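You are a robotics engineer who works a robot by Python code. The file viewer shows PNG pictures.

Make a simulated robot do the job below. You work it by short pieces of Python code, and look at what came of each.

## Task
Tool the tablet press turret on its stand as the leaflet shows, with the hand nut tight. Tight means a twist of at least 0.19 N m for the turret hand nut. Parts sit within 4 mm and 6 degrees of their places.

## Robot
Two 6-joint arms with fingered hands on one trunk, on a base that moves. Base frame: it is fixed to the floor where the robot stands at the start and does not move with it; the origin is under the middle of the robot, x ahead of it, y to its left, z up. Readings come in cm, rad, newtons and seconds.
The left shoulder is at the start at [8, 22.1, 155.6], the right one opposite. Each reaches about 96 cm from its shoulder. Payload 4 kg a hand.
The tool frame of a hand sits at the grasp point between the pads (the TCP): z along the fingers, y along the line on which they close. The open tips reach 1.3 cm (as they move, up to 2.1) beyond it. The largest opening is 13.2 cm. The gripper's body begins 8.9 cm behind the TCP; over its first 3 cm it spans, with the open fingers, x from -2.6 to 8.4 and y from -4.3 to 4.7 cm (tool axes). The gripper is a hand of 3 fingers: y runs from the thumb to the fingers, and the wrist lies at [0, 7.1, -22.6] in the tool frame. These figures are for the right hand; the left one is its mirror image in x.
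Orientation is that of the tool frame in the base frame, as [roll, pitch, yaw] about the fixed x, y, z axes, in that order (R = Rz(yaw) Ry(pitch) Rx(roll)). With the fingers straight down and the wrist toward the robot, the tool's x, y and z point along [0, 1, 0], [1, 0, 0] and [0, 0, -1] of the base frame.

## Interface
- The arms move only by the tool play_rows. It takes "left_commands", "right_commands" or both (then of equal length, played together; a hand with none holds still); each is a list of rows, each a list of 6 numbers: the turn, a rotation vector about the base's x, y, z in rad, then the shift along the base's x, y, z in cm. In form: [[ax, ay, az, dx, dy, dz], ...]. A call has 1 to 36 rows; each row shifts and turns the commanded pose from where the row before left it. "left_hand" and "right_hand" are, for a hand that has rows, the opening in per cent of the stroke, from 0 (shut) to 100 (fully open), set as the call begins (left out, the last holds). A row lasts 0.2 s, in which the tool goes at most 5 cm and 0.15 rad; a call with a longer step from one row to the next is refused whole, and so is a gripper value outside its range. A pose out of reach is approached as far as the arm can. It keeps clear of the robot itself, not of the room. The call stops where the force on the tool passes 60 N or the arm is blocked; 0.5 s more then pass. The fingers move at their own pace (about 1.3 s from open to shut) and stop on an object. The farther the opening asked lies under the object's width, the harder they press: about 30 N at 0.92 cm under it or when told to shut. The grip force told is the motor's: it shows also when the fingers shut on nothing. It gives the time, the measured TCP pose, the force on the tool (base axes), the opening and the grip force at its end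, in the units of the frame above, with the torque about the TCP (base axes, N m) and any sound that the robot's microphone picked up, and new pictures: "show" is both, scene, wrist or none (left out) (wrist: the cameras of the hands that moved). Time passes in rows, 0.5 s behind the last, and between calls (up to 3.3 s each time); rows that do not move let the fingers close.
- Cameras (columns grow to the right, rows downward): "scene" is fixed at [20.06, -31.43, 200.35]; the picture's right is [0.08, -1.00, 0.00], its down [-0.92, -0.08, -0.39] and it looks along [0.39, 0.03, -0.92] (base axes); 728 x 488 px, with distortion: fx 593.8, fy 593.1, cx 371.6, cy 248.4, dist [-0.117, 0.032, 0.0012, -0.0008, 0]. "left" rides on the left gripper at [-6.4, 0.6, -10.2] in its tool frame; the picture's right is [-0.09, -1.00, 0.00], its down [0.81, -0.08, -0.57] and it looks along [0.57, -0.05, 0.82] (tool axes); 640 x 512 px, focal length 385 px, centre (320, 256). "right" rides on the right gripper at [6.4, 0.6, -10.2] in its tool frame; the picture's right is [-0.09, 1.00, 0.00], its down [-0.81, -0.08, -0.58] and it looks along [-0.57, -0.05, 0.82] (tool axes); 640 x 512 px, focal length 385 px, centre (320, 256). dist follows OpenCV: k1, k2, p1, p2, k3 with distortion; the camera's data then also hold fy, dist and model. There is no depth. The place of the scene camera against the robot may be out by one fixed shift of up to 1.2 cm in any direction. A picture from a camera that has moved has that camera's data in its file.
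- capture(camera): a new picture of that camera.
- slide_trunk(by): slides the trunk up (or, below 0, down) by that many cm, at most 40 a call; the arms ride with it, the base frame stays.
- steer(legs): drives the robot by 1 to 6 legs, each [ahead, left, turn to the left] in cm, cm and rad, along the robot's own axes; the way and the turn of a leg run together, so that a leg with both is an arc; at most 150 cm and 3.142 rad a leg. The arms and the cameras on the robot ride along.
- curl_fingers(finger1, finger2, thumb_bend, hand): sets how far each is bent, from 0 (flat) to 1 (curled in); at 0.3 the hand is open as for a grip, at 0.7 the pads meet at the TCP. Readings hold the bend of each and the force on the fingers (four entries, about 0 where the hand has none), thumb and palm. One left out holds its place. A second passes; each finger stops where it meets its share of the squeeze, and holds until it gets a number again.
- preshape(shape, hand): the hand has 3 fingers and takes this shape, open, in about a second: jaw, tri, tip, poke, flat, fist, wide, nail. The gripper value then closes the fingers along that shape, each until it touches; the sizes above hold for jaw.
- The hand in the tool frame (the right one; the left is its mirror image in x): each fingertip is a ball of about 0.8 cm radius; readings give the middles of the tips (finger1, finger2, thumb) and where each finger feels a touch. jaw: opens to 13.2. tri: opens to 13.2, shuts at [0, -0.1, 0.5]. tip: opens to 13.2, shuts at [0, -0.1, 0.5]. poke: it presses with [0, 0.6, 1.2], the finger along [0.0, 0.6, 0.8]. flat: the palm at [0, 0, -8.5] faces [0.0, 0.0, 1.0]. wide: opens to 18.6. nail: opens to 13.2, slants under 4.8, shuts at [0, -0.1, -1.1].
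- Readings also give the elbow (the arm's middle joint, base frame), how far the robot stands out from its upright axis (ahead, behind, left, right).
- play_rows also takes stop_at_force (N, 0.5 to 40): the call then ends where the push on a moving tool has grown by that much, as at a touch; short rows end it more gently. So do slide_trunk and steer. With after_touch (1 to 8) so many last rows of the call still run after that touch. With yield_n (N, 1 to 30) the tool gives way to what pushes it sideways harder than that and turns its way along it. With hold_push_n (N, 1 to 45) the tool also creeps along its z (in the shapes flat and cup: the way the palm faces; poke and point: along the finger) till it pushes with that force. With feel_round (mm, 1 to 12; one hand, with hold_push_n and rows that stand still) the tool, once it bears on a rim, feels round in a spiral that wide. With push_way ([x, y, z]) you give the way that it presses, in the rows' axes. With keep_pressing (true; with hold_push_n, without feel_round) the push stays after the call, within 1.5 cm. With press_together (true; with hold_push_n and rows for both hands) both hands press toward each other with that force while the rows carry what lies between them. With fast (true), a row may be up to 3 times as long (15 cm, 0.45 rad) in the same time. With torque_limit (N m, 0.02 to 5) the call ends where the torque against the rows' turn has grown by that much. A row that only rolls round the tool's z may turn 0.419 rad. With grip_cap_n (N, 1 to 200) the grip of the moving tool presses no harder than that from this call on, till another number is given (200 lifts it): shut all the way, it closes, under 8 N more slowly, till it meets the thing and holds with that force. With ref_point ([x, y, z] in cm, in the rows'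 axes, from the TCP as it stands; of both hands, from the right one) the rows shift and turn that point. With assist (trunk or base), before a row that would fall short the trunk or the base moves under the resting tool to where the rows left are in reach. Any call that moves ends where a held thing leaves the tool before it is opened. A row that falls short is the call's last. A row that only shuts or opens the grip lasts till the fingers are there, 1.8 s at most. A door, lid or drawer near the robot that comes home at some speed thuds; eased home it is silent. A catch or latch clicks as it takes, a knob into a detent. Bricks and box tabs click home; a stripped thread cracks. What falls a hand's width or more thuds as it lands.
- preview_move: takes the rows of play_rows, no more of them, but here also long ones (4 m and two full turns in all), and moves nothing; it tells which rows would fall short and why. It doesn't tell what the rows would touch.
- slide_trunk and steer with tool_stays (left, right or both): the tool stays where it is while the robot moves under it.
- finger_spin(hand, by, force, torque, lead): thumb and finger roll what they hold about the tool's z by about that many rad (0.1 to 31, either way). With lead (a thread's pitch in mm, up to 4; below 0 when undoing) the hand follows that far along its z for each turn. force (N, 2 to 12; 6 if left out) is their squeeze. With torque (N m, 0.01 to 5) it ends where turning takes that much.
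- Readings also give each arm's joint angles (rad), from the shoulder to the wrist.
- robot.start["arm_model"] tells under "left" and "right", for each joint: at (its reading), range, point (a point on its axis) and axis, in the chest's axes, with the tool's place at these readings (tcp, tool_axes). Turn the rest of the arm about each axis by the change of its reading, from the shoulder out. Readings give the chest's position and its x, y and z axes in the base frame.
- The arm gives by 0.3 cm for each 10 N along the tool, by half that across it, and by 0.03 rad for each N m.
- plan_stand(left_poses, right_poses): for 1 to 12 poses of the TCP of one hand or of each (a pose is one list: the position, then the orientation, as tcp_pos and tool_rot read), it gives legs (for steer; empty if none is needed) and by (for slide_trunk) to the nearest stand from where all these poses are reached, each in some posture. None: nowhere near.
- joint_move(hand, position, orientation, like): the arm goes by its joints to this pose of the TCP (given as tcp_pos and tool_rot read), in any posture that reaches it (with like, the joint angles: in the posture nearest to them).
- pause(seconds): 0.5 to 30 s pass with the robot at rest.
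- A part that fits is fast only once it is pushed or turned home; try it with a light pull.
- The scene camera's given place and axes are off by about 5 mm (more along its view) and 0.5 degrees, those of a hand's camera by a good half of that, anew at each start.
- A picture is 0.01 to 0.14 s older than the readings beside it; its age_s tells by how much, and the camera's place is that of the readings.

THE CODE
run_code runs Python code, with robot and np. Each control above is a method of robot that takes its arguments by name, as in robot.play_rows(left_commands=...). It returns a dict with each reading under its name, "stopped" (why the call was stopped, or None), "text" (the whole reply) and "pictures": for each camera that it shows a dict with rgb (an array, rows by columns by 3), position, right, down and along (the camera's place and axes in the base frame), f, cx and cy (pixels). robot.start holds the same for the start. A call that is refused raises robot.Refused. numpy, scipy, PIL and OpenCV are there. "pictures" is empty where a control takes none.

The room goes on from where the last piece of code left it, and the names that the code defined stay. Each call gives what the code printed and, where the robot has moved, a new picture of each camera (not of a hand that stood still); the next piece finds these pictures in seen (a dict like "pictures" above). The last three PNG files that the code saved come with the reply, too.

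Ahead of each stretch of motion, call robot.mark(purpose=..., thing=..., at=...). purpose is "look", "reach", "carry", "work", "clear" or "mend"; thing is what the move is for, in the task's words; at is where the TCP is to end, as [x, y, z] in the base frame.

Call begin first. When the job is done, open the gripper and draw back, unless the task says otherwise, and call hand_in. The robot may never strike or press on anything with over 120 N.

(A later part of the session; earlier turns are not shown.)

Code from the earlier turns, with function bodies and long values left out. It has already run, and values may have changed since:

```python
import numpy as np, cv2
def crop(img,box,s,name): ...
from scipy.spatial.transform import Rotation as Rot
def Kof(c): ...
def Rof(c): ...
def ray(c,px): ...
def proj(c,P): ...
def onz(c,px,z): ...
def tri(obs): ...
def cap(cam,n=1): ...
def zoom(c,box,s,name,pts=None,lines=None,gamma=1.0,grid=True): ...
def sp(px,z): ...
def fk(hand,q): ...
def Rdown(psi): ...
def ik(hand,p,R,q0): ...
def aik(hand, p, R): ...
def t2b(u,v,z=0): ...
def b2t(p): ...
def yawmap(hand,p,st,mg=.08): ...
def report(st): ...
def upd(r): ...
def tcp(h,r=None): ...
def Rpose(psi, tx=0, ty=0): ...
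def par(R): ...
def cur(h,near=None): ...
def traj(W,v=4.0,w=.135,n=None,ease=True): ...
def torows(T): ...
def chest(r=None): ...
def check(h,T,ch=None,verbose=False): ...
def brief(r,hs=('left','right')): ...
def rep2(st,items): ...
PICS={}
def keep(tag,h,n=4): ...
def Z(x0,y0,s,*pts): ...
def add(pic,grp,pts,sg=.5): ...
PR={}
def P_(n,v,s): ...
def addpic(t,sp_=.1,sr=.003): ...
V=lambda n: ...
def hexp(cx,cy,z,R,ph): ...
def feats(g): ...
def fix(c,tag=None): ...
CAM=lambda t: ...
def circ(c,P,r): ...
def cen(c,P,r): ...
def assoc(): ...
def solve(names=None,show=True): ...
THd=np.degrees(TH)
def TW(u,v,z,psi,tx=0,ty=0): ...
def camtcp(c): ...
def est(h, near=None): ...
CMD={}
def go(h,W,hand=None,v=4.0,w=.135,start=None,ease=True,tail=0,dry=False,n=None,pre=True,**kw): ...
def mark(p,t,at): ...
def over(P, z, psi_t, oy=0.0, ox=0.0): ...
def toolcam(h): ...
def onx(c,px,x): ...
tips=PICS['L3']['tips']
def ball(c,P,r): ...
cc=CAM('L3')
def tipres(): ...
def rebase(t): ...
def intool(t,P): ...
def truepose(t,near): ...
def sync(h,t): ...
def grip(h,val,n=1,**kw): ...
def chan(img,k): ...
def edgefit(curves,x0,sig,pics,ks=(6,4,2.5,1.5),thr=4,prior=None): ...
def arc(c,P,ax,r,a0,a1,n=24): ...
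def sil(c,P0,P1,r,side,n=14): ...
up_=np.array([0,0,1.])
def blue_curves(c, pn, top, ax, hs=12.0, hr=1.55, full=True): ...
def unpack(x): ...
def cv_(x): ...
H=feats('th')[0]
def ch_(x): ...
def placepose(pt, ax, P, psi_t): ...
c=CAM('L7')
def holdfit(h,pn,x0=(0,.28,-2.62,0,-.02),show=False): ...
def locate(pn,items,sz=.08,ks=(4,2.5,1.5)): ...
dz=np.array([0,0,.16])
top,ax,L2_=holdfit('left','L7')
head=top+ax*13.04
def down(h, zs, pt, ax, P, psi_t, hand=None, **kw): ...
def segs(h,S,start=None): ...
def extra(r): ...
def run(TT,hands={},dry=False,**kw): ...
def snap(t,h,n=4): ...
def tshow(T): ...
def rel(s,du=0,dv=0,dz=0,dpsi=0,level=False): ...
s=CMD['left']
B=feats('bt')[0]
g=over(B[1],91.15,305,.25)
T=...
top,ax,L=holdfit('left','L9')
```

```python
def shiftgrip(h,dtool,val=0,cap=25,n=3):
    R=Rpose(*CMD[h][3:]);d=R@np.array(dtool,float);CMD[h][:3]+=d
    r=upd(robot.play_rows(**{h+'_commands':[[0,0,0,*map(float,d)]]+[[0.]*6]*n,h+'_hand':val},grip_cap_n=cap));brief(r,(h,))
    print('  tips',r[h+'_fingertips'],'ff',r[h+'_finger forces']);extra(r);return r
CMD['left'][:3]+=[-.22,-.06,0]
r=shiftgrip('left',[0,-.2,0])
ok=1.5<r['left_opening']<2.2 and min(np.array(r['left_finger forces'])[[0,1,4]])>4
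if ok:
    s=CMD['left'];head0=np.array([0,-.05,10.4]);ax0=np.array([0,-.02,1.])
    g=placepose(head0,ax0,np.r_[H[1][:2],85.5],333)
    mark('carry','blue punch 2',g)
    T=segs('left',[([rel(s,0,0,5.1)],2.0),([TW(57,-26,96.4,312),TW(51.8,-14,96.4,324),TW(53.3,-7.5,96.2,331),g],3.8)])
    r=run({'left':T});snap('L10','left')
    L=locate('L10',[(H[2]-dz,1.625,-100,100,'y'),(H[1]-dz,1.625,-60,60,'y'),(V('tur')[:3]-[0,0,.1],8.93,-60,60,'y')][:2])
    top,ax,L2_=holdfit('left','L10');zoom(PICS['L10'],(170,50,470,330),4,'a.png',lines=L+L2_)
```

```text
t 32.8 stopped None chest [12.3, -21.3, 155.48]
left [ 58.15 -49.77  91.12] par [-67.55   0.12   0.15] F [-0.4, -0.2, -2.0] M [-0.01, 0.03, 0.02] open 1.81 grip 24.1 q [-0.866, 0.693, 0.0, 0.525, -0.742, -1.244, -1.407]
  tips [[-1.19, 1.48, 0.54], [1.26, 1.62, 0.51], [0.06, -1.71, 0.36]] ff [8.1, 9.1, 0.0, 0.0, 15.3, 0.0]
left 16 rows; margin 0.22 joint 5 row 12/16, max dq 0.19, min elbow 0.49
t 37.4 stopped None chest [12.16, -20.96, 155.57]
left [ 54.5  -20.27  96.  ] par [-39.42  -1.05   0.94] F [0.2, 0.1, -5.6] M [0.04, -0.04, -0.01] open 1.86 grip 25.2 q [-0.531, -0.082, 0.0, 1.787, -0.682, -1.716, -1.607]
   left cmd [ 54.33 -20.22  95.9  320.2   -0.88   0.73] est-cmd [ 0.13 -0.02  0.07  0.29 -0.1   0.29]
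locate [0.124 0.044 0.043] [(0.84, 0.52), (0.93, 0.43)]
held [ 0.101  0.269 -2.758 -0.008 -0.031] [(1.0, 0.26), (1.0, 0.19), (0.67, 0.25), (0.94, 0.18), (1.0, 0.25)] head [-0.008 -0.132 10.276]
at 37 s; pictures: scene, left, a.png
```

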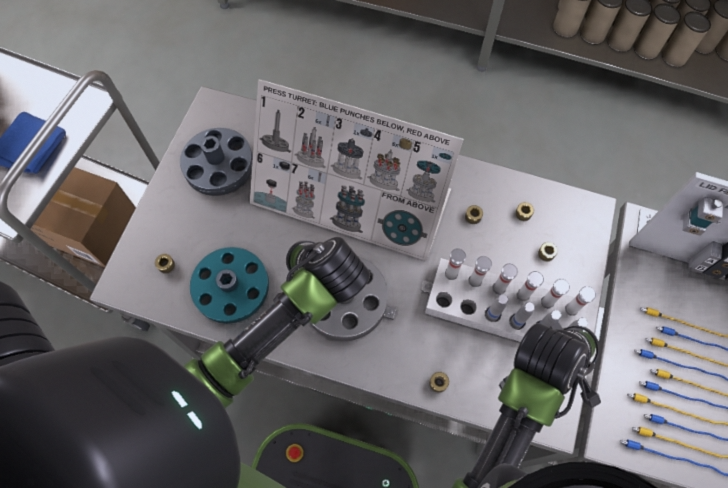

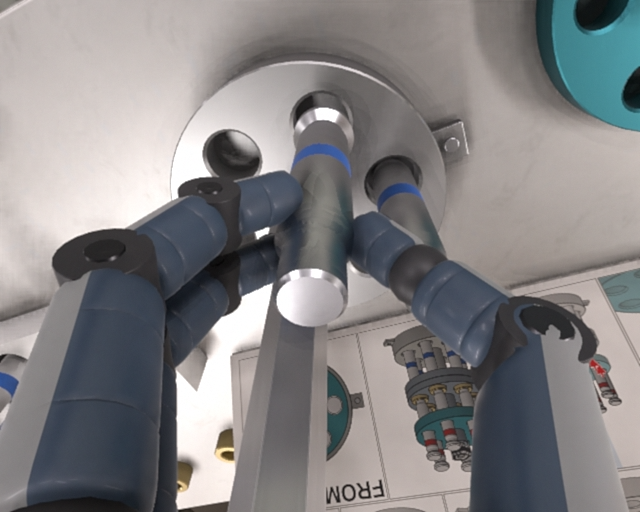

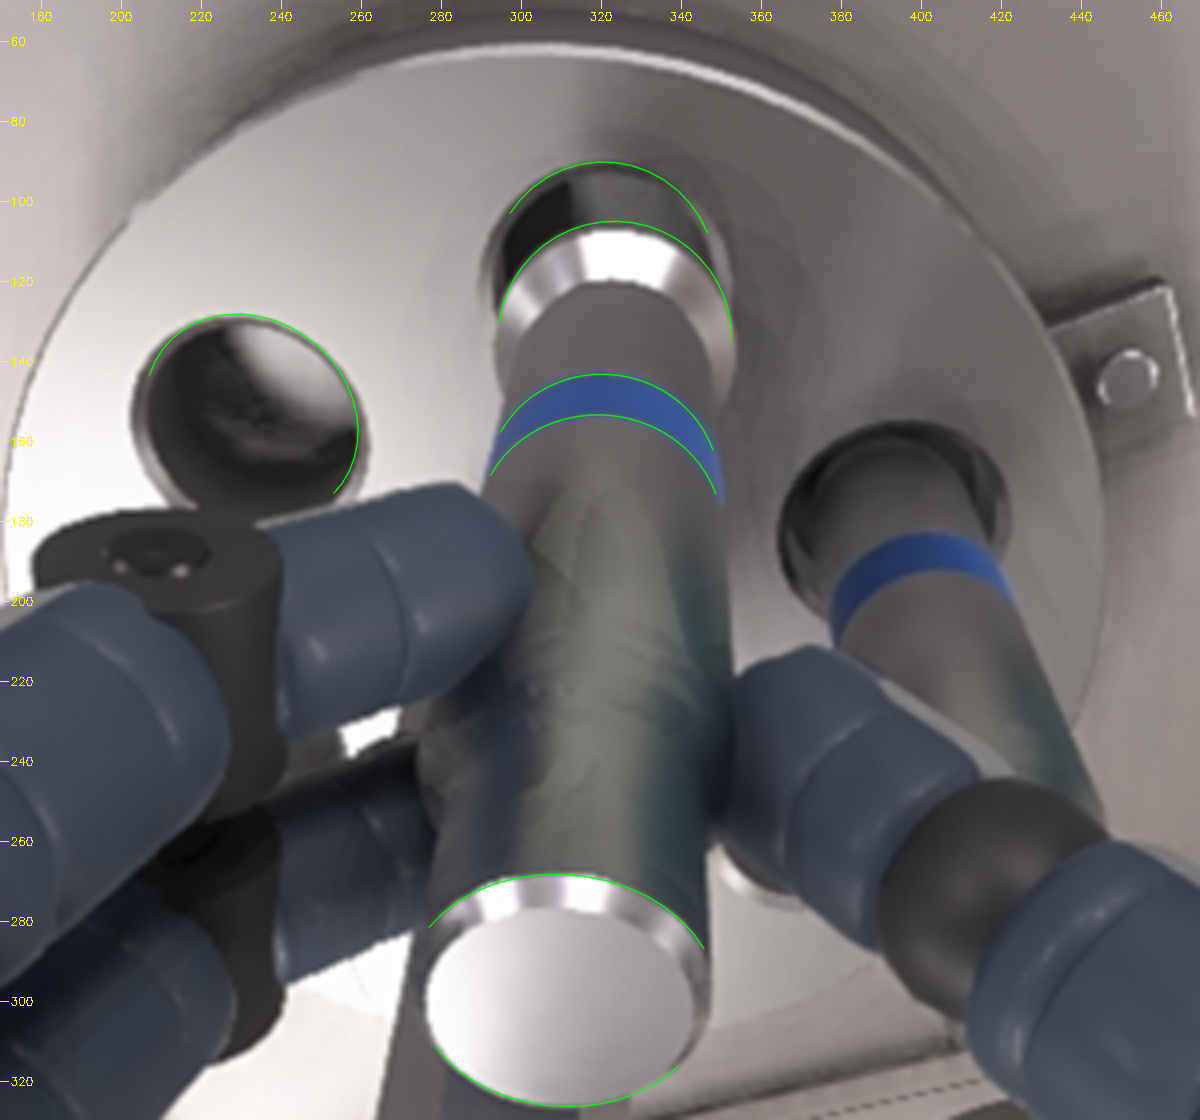

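```python
sync('left','L10');head=top+ax*13.04
s=CMD['left'];print('head now',s[:3]+Rpose(*s[3:])@head,'hole',H[1])
ZS=[85.1,84.6,84.15,83.7,83.2,82.7,82.25,81.9,81.65,81.5]
mark('carry','blue punch 2',placepose(head,ax,np.r_[H[1][:2],81.5],333))
r=down('left',ZS,head,ax,H[1],333,stop_at_force=7)
e=est('left');zz=(e[:3]+Rpose(*e[3:])@head)[2]
if zz<81.95:
    mark('clear','blue punch 2',CMD['left']);grip('left',27)
snap('L11','left')
```

```text
sync [ 0.26  0.02  0.11  0.29 -0.1   0.29]
head now [ 54.483 -20.267  85.735] hole [ 54.23  -20.34   83.607]
margin 0.31 joint 5 row 1/10, max dq 0.02, min elbow 1.66
t 39.8 stopped None chest [12.14, -20.96, 155.59]
left [ 54.33 -20.21  91.8 ] par [-40.    -1.28   0.4 ] F [1.3, 0.0, -0.5] M [0.01, 0.01, 0.03] open 1.86 grip 24.6 q [-0.538, -0.093, 0.0, 1.677, -0.675, -1.613, -1.525]
  est-cmd [-0.08 -0.03  0.09 -0.17  0.31 -0.25] point at [ 54.191 -20.315  81.587]
t 41.6 stopped None chest [12.11, -20.96, 155.58]
left [ 54.33 -20.22  91.78] par [-40.    -1.37   0.47] F [-0.5, -0.7, -0.7] M [0.01, 0.02, 0.01] open 3.64 grip 0.1 q [-0.536, -0.091, 0.0, 1.676, -0.674, -1.611, -1.527]
  tips [[-1.18, 2.64, 0.5], [1.18, 2.46, 0.5], [0.04, -2.66, 0.37]] ff [0.0, 0.1, 0.0, 0.0, 0.0, 0.1]
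at 42 s; pictures: scene, left
```

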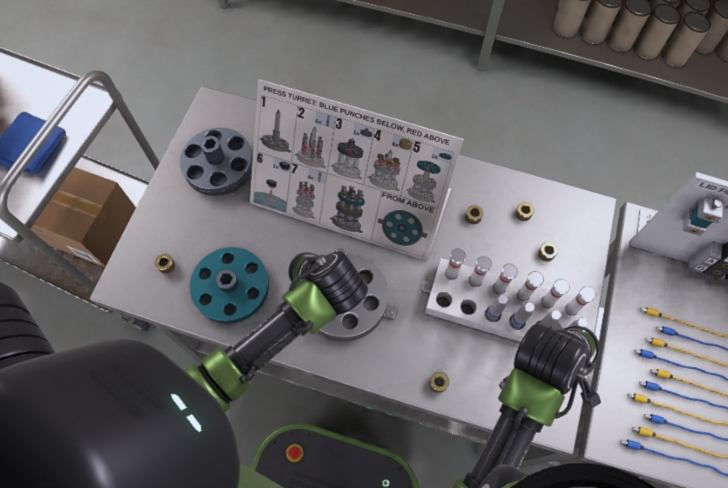

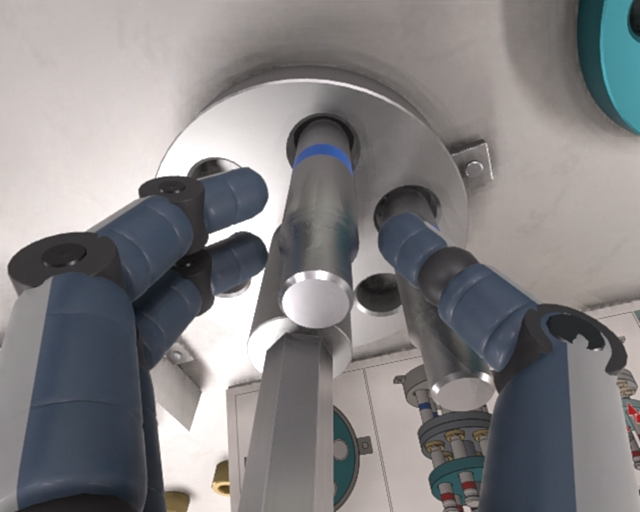

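```python
s=CMD['left'];CMD['right']=truepose('R6',212)
TL=segs('left',[([rel(s,-.2,.1,3.5),rel(s,-1.2,1.2,6.2,0,True),TW(57,5,99.5,315),TW(72,26,100,288)],4.2)])
g=over(B[2],97,235,.2)
TR=segs('right',[([TW(61,-45.5,100,230),g],2.0)])
TR=np.r_[np.repeat(TR[:1],3,0),TR]
mark('reach','blue punch 3',g)
r=run({'left':TL,'right':TR},{'right':28})
snap('L12','left');snap('R12','right');keep('S12','scene',6)
c=toolcam('right');tips=PICS['R12']['tips'];cc=CAM('R12')
L=[ball(c,t,.8) for t in tips]+[circ(cc,P-[0,0,.07],.99) for P in feats('bt')[0][2:]]+[circ(cc,P,1.7) for P in feats('bh')[0]]+[circ(cc,P-[0,0,.15],1.6) for P in feats('rt')[0]]
zoom(PICS['R12'],(150,60,470,400),4,'a.png',lines=L,gamma=.8)
```

```text
left 12 rows; margin -0.13 joint 6 row 10/12, max dq 6.15, min elbow 1.57
right 13 rows; margin 0.39 joint 3 row 1/13, max dq 0.06, min elbow 1.73
PREVIEW left hand would fall short: row 10, 11, 12 (row 10: joint 6 at its end (1 is at the shoulder); short by 4.3 cm and 0.07 rad; another posture of the arm reaches the last pose; with assist the robot looks for a place from which the rows are in reach)
Traceback (most recent call last):
  File "code33", line 8, in <module>
    r=run({'left':TL,'right':TR},{'right':28})
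  File "code30", line 21, in run
    raise RuntimeError('not in reach')
RuntimeError: not in reach
at 42 s; pictures: scene
```

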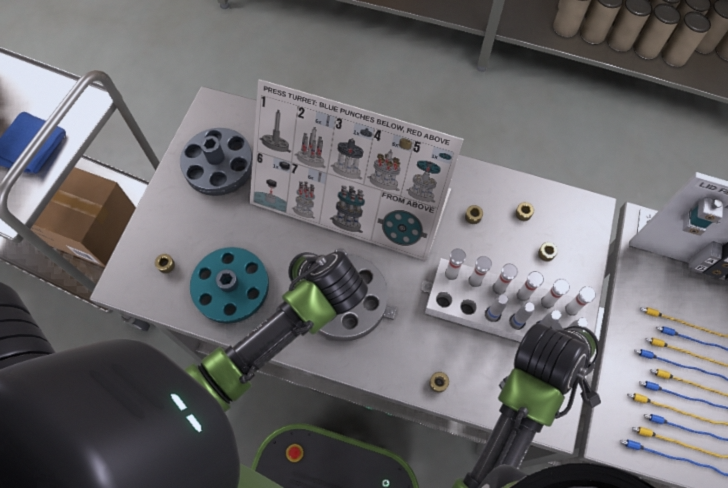

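```python
TL=segs('left',[([rel(s,-.2,.1,3.5),rel(s,-1.2,1.2,6.2,0,True),TW(58,5,99.5,330),TW(72,25,100,325)],4.2)])
mark('reach','blue punch 3',g)
r=run({'left':TL,'right':TR},{'right':28})
snap('L12','left');snap('R12','right');keep('S12','scene',6)
c=toolcam('right');tips=PICS['R12']['tips'];cc=CAM('R12')
L=[ball(c,t,.8) for t in tips]+[circ(cc,P-[0,0,.07],.99) for P in feats('bt')[0][2:]]+[circ(cc,P,1.7) for P in feats('bh')[0]]+[circ(cc,P-[0,0,.15],1.6) for P in feats('rt')[0]]
zoom(PICS['R12'],(150,60,470,400),4,'a.png',lines=L,gamma=.8)
```

```text
left 12 rows; margin 0.26 joint 5 row 2/12, max dq 0.13, min elbow 1.54
right 13 rows; margin 0.39 joint 3 row 1/13, max dq 0.06, min elbow 1.73
t 44.7 stopped None chest [12.29, -21.01, 155.49]
left [75.7   8.59 99.93] par [-48.01  -0.06   0.07] F [0.1, -0.3, 0.0] M [0.04, 0.0, -0.02] open 3.64 grip 0.0 q [0.332, 0.209, 0.0, 1.555, -0.415, -1.197, -2.478]
right [ 56.9  -54.98  97.13] par [-137.74   -0.19   -0.02] F [0.6, -0.3, -0.2] M [-0.02, -0.03, 0.01] open 3.72 grip 0.0 q [-0.075, -0.019, 0.0, 1.749, -0.459, -1.189, -2.4]
   left cmd [ 75.75   8.43 100.   312.2    0.     0.  ] est-cmd [-0.15  0.19 -0.08 -0.27  0.04  0.09]
   right cmd [ 56.84 -55.17  97.   222.2    0.     0.  ] est-cmd [ 0.1   0.2   0.05  0.04 -0.2  -0.1 ]
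at 45 s; pictures: scene, right, left, a.png
```

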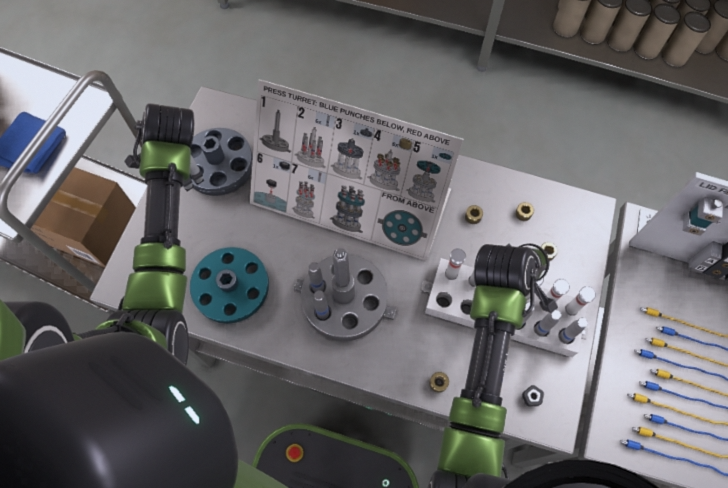

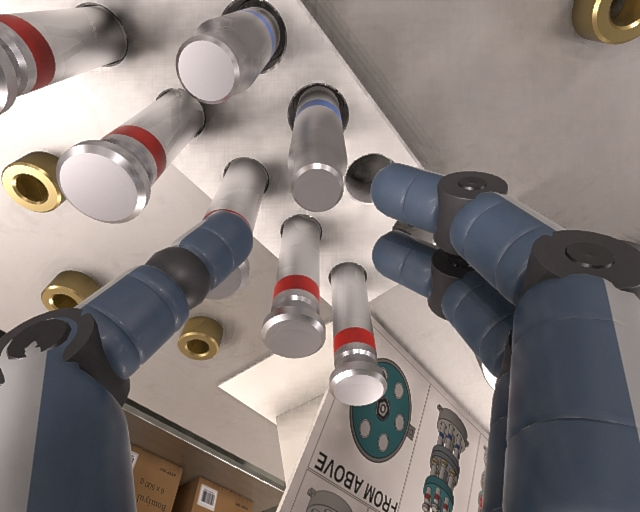

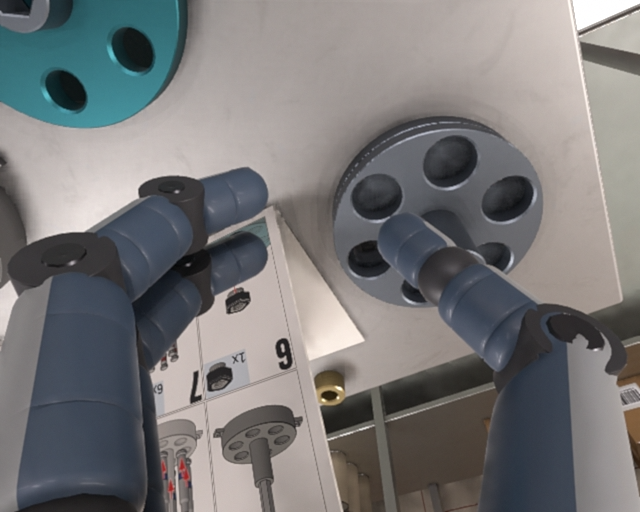

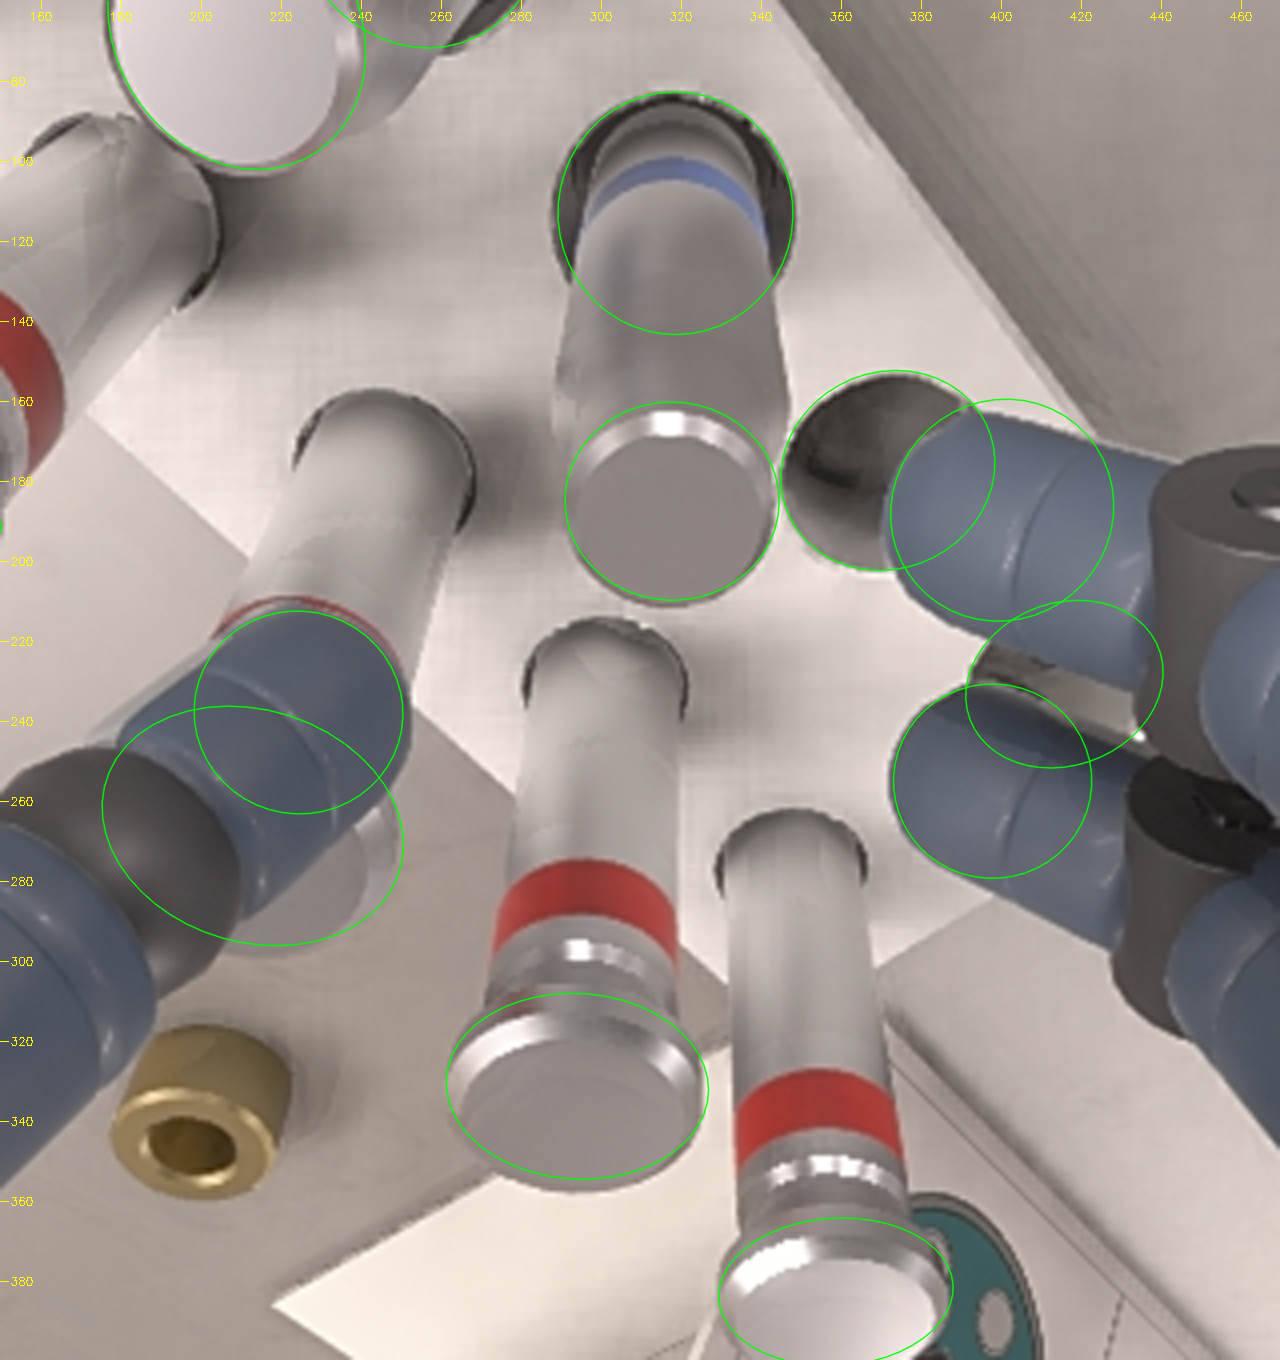

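```python
c=CAM('L12');p=onz(c,(330.5,395),82.23);print('die 6',p,b2t(p))
print('leaflet foot',[b2t(onz(c,q,80.1)) for q in [(273,205),(365,341),(308,360)]])
zoom(PICS['L12'],(240,180,420,512),4,'a.png')
Bf=feats('bt')[0]
L=locate('R12',[(Bf[2]-[0,0,.07],.99,-180,180,'y'),(Bf[3]-[0,0,.07],.99,-180,180,'y'),(np.r_[Bf[2][:2],85.61],1.24,-60,60,'b'),(np.r_[Bf[2][:2],86.77],1.24,-60,60,'b')])
sync('right','R12')
g=over(Bf[2],91.15,235,.22);mark('reach','blue punch 3',g)
r=run({'right':segs('right',[([g],2.0)])})
snap('R13','right');top,ax,L=holdfit('right','R13',(0,.2,-2.65,0,0))
mid=top+ax*3;print('at tips',mid)
if abs(mid[0])<.3 and abs(mid[1]-.2)<.3:
    r=shiftgrip('right',[mid[0],mid[1]-.22,0]);snap('R14','right')
```

```text
die 6 [100.637 -12.888  82.23 ] [100.991   9.728  82.23 ]
leaflet foot [array([77.602, 17.03 , 80.1  ]), array([96.931, 16.461, 80.1  ]), array([96.5  ,  9.257, 80.1  ])]
locate [-0.059 -0.004 -0.062] [(0.93, 0.22), (0.84, 0.29), (1.0, 0.47), (1.0, 0.45)]
sync [ 0.04  0.2  -0.02  0.04 -0.2  -0.1 ]
right 5 rows; margin 0.61 joint 6 row 1/5, max dq 0.05, min elbow 1.56
t 46.1 stopped None chest [12.32, -21.01, 155.49]
right [ 57.01 -55.36  91.2 ] par [-137.85    0.36    0.17] F [0.7, -0.4, 0.1] M [0.03, 0.02, 0.0] open 3.72 grip 0.1 q [-0.065, -0.009, 0.0, 1.569, -0.482, -1.038, -2.325]
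   right cmd [ 56.85 -55.19  91.15 222.2    0.     0.  ] est-cmd [ 0.05 -0.04  0.02 -0.06  0.33  0.1 ]
held [ 0.041  0.306 -2.74   0.007 -0.005] [(1.0, 0.03), (1.0, 0.01), (0.12, 0.93), (1.0, 0.14), (0.94, 0.16)] head [ 0.135  0.244 10.299]
at tips [0.063 0.292 0.26 ]
t 48.4 stopped None chest [12.28, -21.02, 155.62]
right [ 56.81 -55.22  91.22] par [-137.91    0.44    0.16] F [-0.4, 0.8, -0.6] M [0.04, 0.02, -0.01] open 1.85 grip 25.1 q [-0.063, -0.012, 0.0, 1.571, -0.478, -1.037, -2.328]
  tips [[1.17, 1.73, 0.51], [-1.19, 1.8, 0.48], [0.03, -1.35, 0.36]] ff [12.1, 12.5, 0.1, 0.1, 22.7, 0.1]
at 48 s; pictures: scene, right, a.png
```

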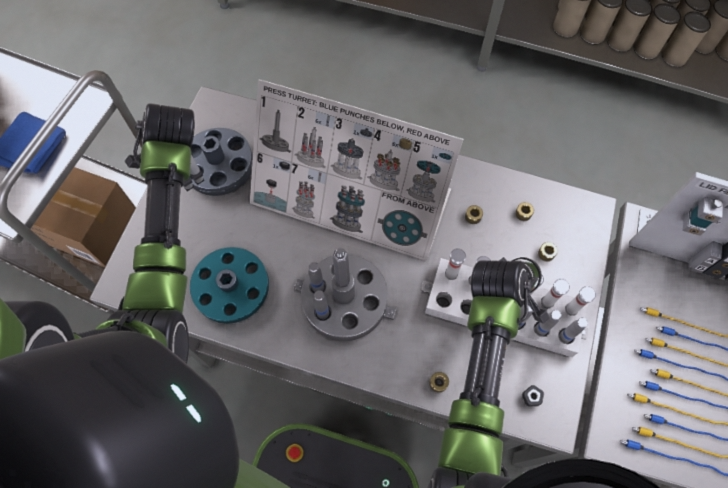

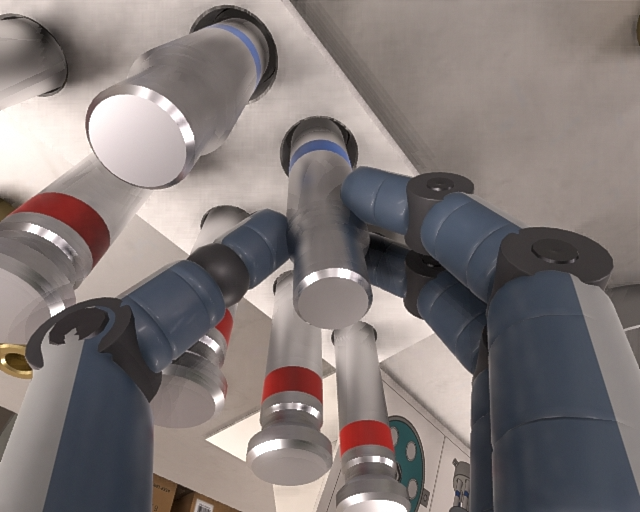

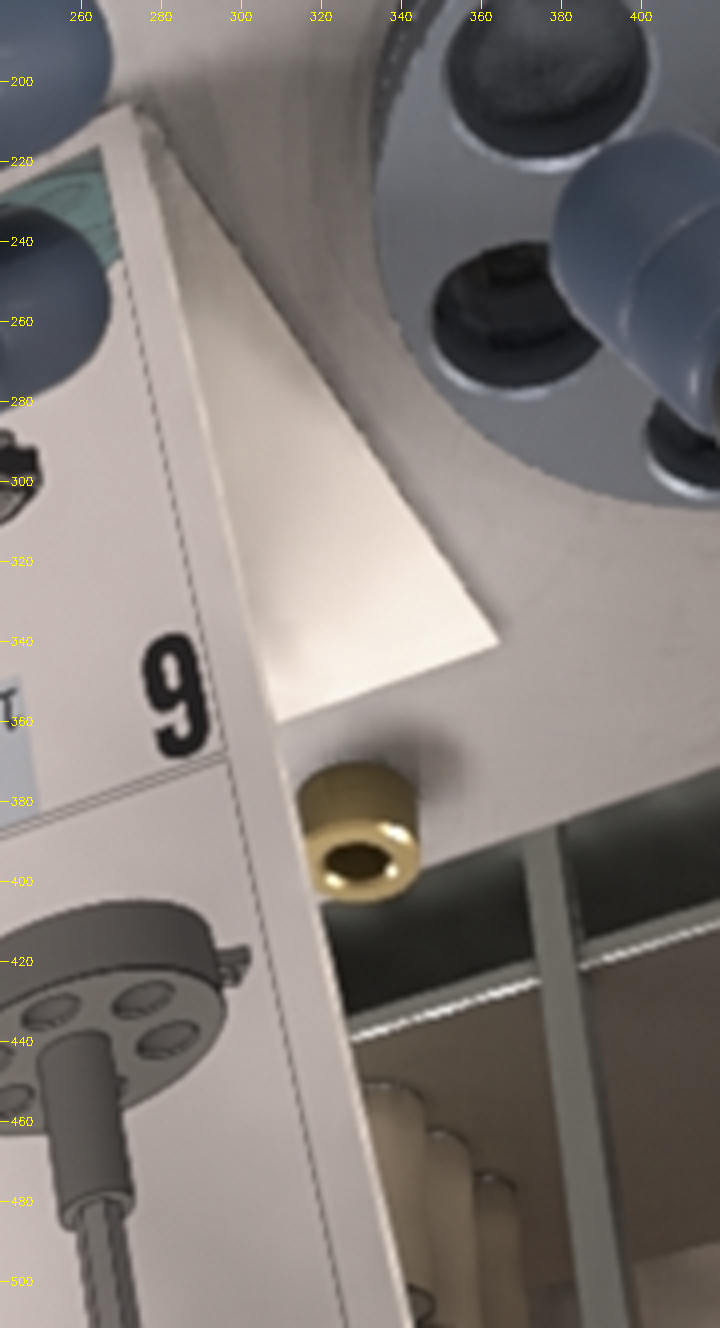

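```python
top,ax,L=holdfit('right','R14',(0,.45,-2.7,0,-.02))
s=CMD['right'];head0=np.array([0.05,.15,10.35]);ax0=np.array([0,-.03,1.])
g=placepose(head0,ax0,np.r_[H[2][:2],85.5],228)
mark('carry','blue punch 3',g)
T=segs('right',[([rel(s,0,0,5.1)],2.0),([TW(61,-33,96.4,233),TW(55.5,-20,96.2,229),g],3.8)])
r=run({'right':T});snap('R15','right')
L=locate('R15',[(H[3]-dz,1.625,-180,180,'y'),(H[2]-dz,1.625,-60,60,'y')])
top,ax,L2_=holdfit('right','R15',(0,.5,-2.7,0,-.03));zoom(PICS['R15'],(170,50,470,330),4,'a.png',lines=L+L2_)
```

```text
held [-0.034  0.48  -2.895  0.007 -0.035] [(1.0, 0.23), (1.0, 0.02), (0.08, 0.2), (0.94, 0.14), (1.0, 0.23)] head [ 0.062  0.018 10.136]
right 14 rows; margin 0.37 joint 5 row 13/14, max dq 0.11, min elbow 1.56
t 52.4 stopped None chest [12.39, -20.93, 155.58]
right [ 53.5  -26.37  96.04] par [-144.79    1.32    0.86] F [0.2, -0.2, -5.5] M [-0.01, -0.02, -0.03] open 1.73 grip 25.2 q [-0.81, 0.087, 0.0, 1.604, -0.674, -1.646, -1.663]
   right cmd [ 53.27 -26.34  95.84 215.2    1.4    0.99] est-cmd [ 0.1  -0.06  0.12  0.02 -0.05 -0.16]
locate [ 0.233  0.086 -0.423] [(0.98, 0.51), (0.87, 0.35)]
held [-0.066  0.451 -2.835  0.016 -0.033] [(1.0, 0.26), (1.0, 0.01), (0.79, 0.27), (1.0, 0.12), (1.0, 0.12)] head [ 0.137  0.019 10.196]
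at 52 s; pictures: scene, right, a.png
```

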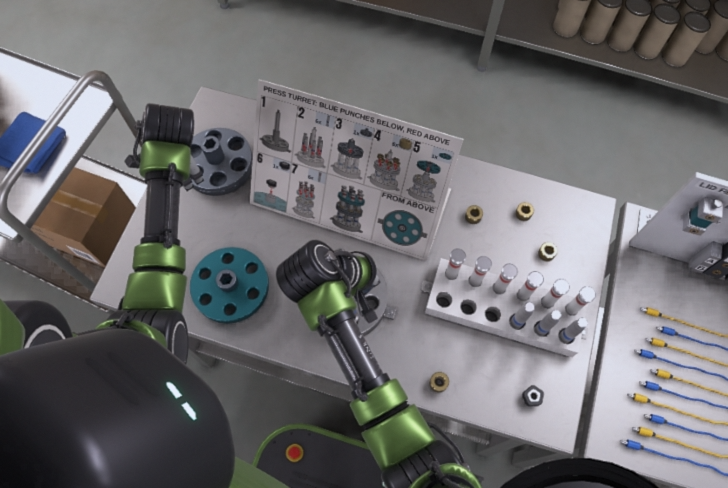

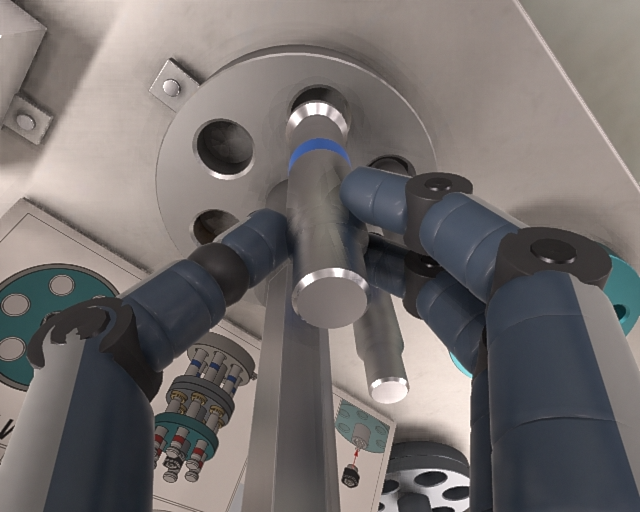

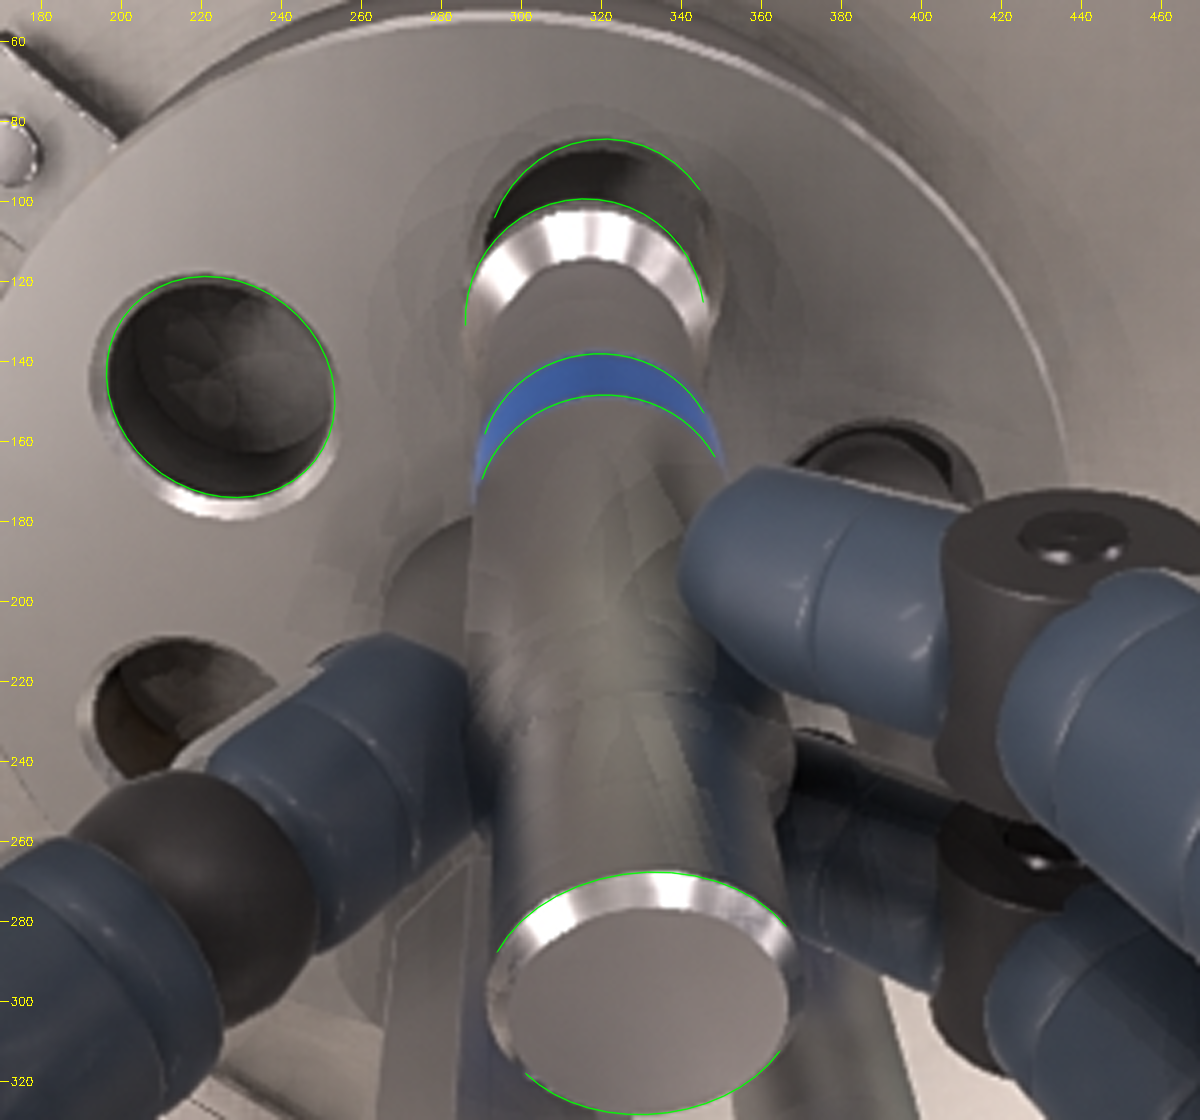

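```python
def outsign(q,cpx):
    t=np.gradient(q,axis=0);n=np.c_[t[:,1],-t[:,0]];return int(np.sign(((q-cpx)*n).sum()))
def locate(pn,items,sz=.004,ks=(4,2.5,1.5)):
    addpic(pn);c0=CAM(pn)
    def cv(x):
        c=dict(c0);c['position']=c0['position']+x;o=[]
        for it in items:
            P,r,a0,a1,cn=it[:5];q=arc(c,np.array(P),up_,r,a0,a1,max(8,int(abs(a1-a0)/8)))
            o.append((pn,q,cn,(it[5]*outsign(q,proj(c,P)) if len(it)>5 else 0)))
        return o
    x,sd,q=edgefit(cv,[0,0,0],[.2,.2,sz],PICS,ks=ks);V('p_'+pn)[:3]+=x;print('locate',x,q)
    return [k[1] for k in cv(x)]
L=locate('R15',[(H[3]-dz,1.625,-180,180,'y',1),(H[4]-dz,1.625,-90,0,'y',1),(H[2]-dz,1.625,-60,60,'y',1)])
c=CAM('R15');L+=[circ(c,V('tur')[:3],8.9),circ(c,H[1],1.8),circ(c,H[2],1.8),circ(c,H[3],1.8)]
zoom(PICS['R15'],(150,40,470,260),4,'a.png',lines=L+L2_)
```

```text
locate [ 0.02   0.072 -0.   ] [(0.93, 0.32), (0.45, 0.42), (0.67, 0.25)]
at 52 s; pictures: a.png
```

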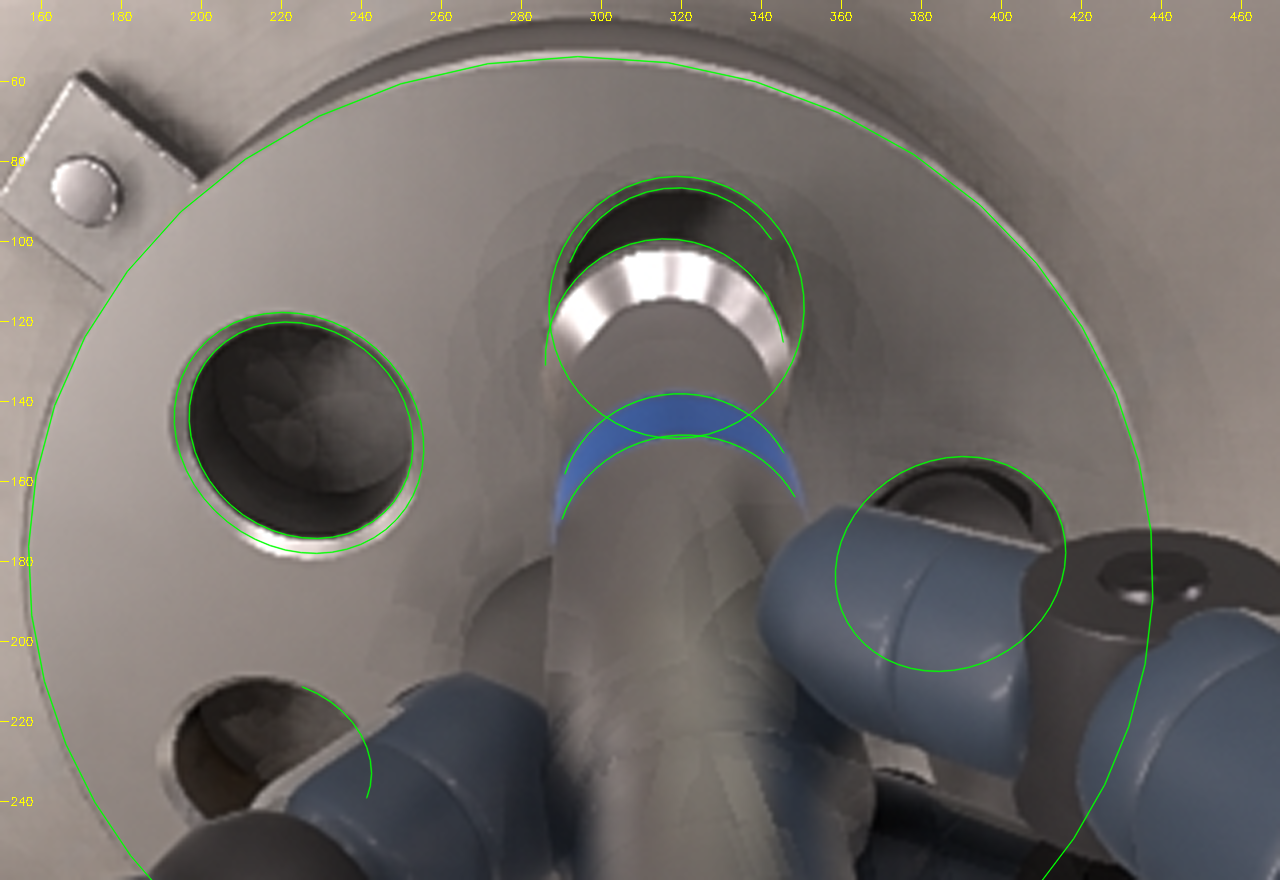

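```python
def seat_blue(h,pn,top,ax,k,psi,name):
    sync(h,pn);head=top+ax*13.04;s=CMD[h];print('head now',s[:3]+Rpose(*s[3:])@head,'hole',H[k])
    mark('carry',name,placepose(head,ax,np.r_[H[k][:2],81.5],psi))
    r=down(h,ZS,head,ax,H[k],psi,stop_at_force=7)
    e=est(h);zz=(e[:3]+Rpose(*e[3:])@head)[2]
    if zz<81.95:
        mark('clear',name,CMD[h]);grip(h,27);return True
    return False
if seat_blue('right','R15',top,ax,2,228,'blue punch 3'):
    s=CMD['right'];g=over(Bf[3],91.15,232,.35);mark('reach','blue punch 4',g)
    T=segs('right',[([rel(s,-.1,-.1,3.4),rel(s,-.8,-1.2,6,0,True),TW(60,-31,98,230),over(Bf[3],97,232,.35)],4.2),([g],2.0)])
    r=run({'right':T});snap('R16','right');top,ax,L=holdfit('right','R16',(0,.35,-2.7,0,0));mid=top+ax*3;print('at tips',mid)
```

```text
sync [ 0.12  0.01  0.12  0.02 -0.05 -0.16]
head now [ 53.117 -26.153  85.765] hole [ 52.963 -25.997  83.607]
margin 0.39 joint 5 row 1/10, max dq 0.02, min elbow 1.48
t 54.9 stopped None chest [12.26, -20.93, 155.59]
right [ 53.14 -26.42  91.9 ] par [-144.77    2.32    0.45] F [0.8, 1.1, -0.7] M [-0.01, -0.01, 0.01] open 1.81 grip 24.9 q [-0.81, 0.079, 0.0, 1.494, -0.663, -1.541, -1.583]
  est-cmd [-0.09 -0.05  0.09  0.01  0.16  0.08] point at [ 52.857 -26.015  81.595]
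t 56.6 stopped None chest [12.26, -20.94, 155.59]
right [ 53.17 -26.41  91.85] par [-144.71    2.25    0.54] F [0.3, 0.8, 0.7] M [0.01, 0.01, -0.03] open 3.78 grip 0.2 q [-0.808, 0.08, 0.0, 1.491, -0.661, -1.541, -1.583]
  tips [[1.26, 2.63, 0.43], [-1.23, 2.68, 0.5], [0.02, -2.63, 0.21]] ff [0.1, 0.0, 0.0, 0.0, 0.1, 0.0]
right 16 rows; margin 0.33 joint 5 row 2/16, max dq 0.13, min elbow 1.48
t 60.3 stopped None chest [12.41, -21.0, 155.49]
right [ 55.74 -60.66  91.13] par [-140.83    0.22    0.33] F [0.2, 0.0, 0.6] M [0.01, -0.06, 0.01] open 3.84 grip 0.1 q [0.07, 0.0, 0.0, 1.559, -0.44, -1.005, -2.414]
   right cmd [ 55.79 -60.36  91.15 219.2    0.     0.  ] est-cmd [-0.12 -0.14  0.01 -0.01  0.22  0.38]
held [-0.111  0.463 -2.792  0.    -0.008] [(1.0, 0.23), (1.0, 0.04), (0.12, 0.74), (1.0, 0.23), (1.0, 0.18)] head [-0.11   0.361 10.247]
at tips [-0.111  0.439  0.208]
at 60 s; pictures: scene, right
```

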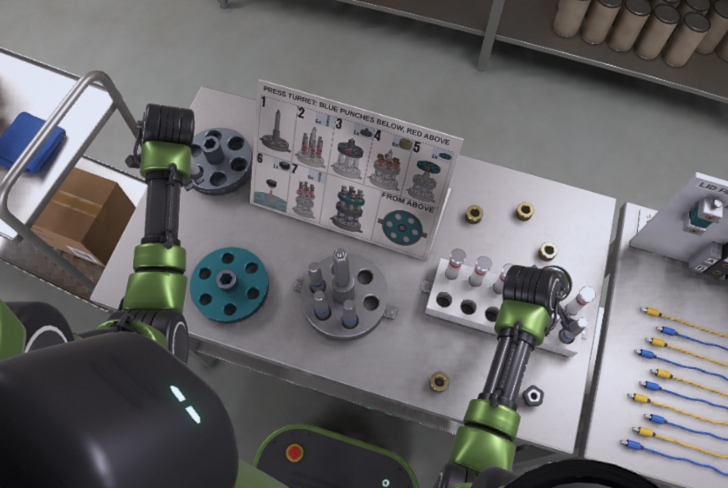

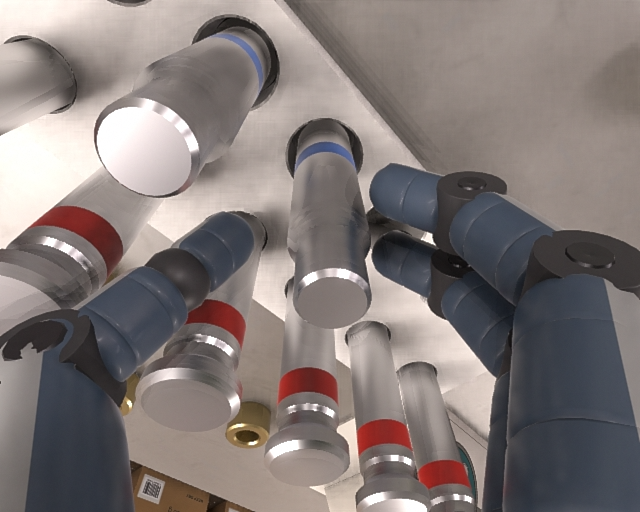

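```python
def held_ok(h,r,lo=1.5,hi=2.2): return lo<r[h+'_opening']<hi and min(np.array(r[h+'_finger forces'])[[0,1,4]])>4
head0=np.array([0.1,.05,10.2]);ax0=np.array([0.01,-.033,1.])
r=shiftgrip('right',[mid[0],mid[1]-.35,0])
if held_ok('right',r):
    s=CMD['right'];g=placepose(head0,ax0,np.r_[H[3][:2],85.5],283);mark('carry','blue punch 4',g)
    T=segs('right',[([rel(s,0,0,5.1)],2.0),([TW(63.5,-37,96.4,247),TW(62.6,-24,96.1,273),g],3.8)])
    r=run({'right':T});snap('R17','right')
    L=locate('R17',[(H[4]-dz,1.625,-180,180,'y',1),(H[3]-dz,1.625,-60,60,'y',1)])
    top,ax,L2_=holdfit('right','R17',(0,.45,-2.8,0.01,-.03));c=CAM('R17')
    zoom(PICS['R17'],(150,40,470,330),4,'a.png',lines=L+L2_+[circ(c,V('tur')[:3],8.9)])
```

```text
t 62.4 stopped None chest [12.43, -21.03, 155.48]
right [ 55.78 -60.45  91.11] par [-140.78    0.24    0.49] F [-0.1, -0.2, 0.6] M [0.0, 0.04, -0.01] open 1.95 grip 17.8 q [0.065, 0.0, 0.0, 1.557, -0.443, -1.005, -2.409]
  tips [[1.14, 1.49, 0.55], [-1.1, 1.76, 0.48], [0.05, -1.6, 0.25]] ff [8.6, 7.4, 0.0, 0.0, 14.3, 0.1]
right 14 rows; margin 0.27 joint 6 row 14/14, max dq 0.09, min elbow 1.56
t 66.3 stopped None chest [12.35, -20.82, 155.6]
right [ 57.73 -30.14  95.75] par [-89.83   0.62   2.16] F [-0.4, -0.5, -3.4] M [-0.02, 0.02, -0.01] open 1.91 grip 25.2 q [-0.588, 0.016, 0.0, 1.681, -0.241, -1.075, -2.728]
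   right cmd [ 57.61 -29.92  95.69 270.2    0.57   1.89] est-cmd [-0.04 -0.12  0.02 -0.03  0.12  0.22]
locate [ 0.005 -0.011 -0.   ] [(1.0, 0.05), (1.0, 0.23)]
held [-0.211  0.36  -2.87   0.017 -0.043] [(1.0, 0.23), (1.0, 0.02), (0.83, 0.25), (0.94, 0.23), (0.75, 0.25)] head [ 0.006 -0.2   10.157]
at 66 s; pictures: scene, right, a.png
```

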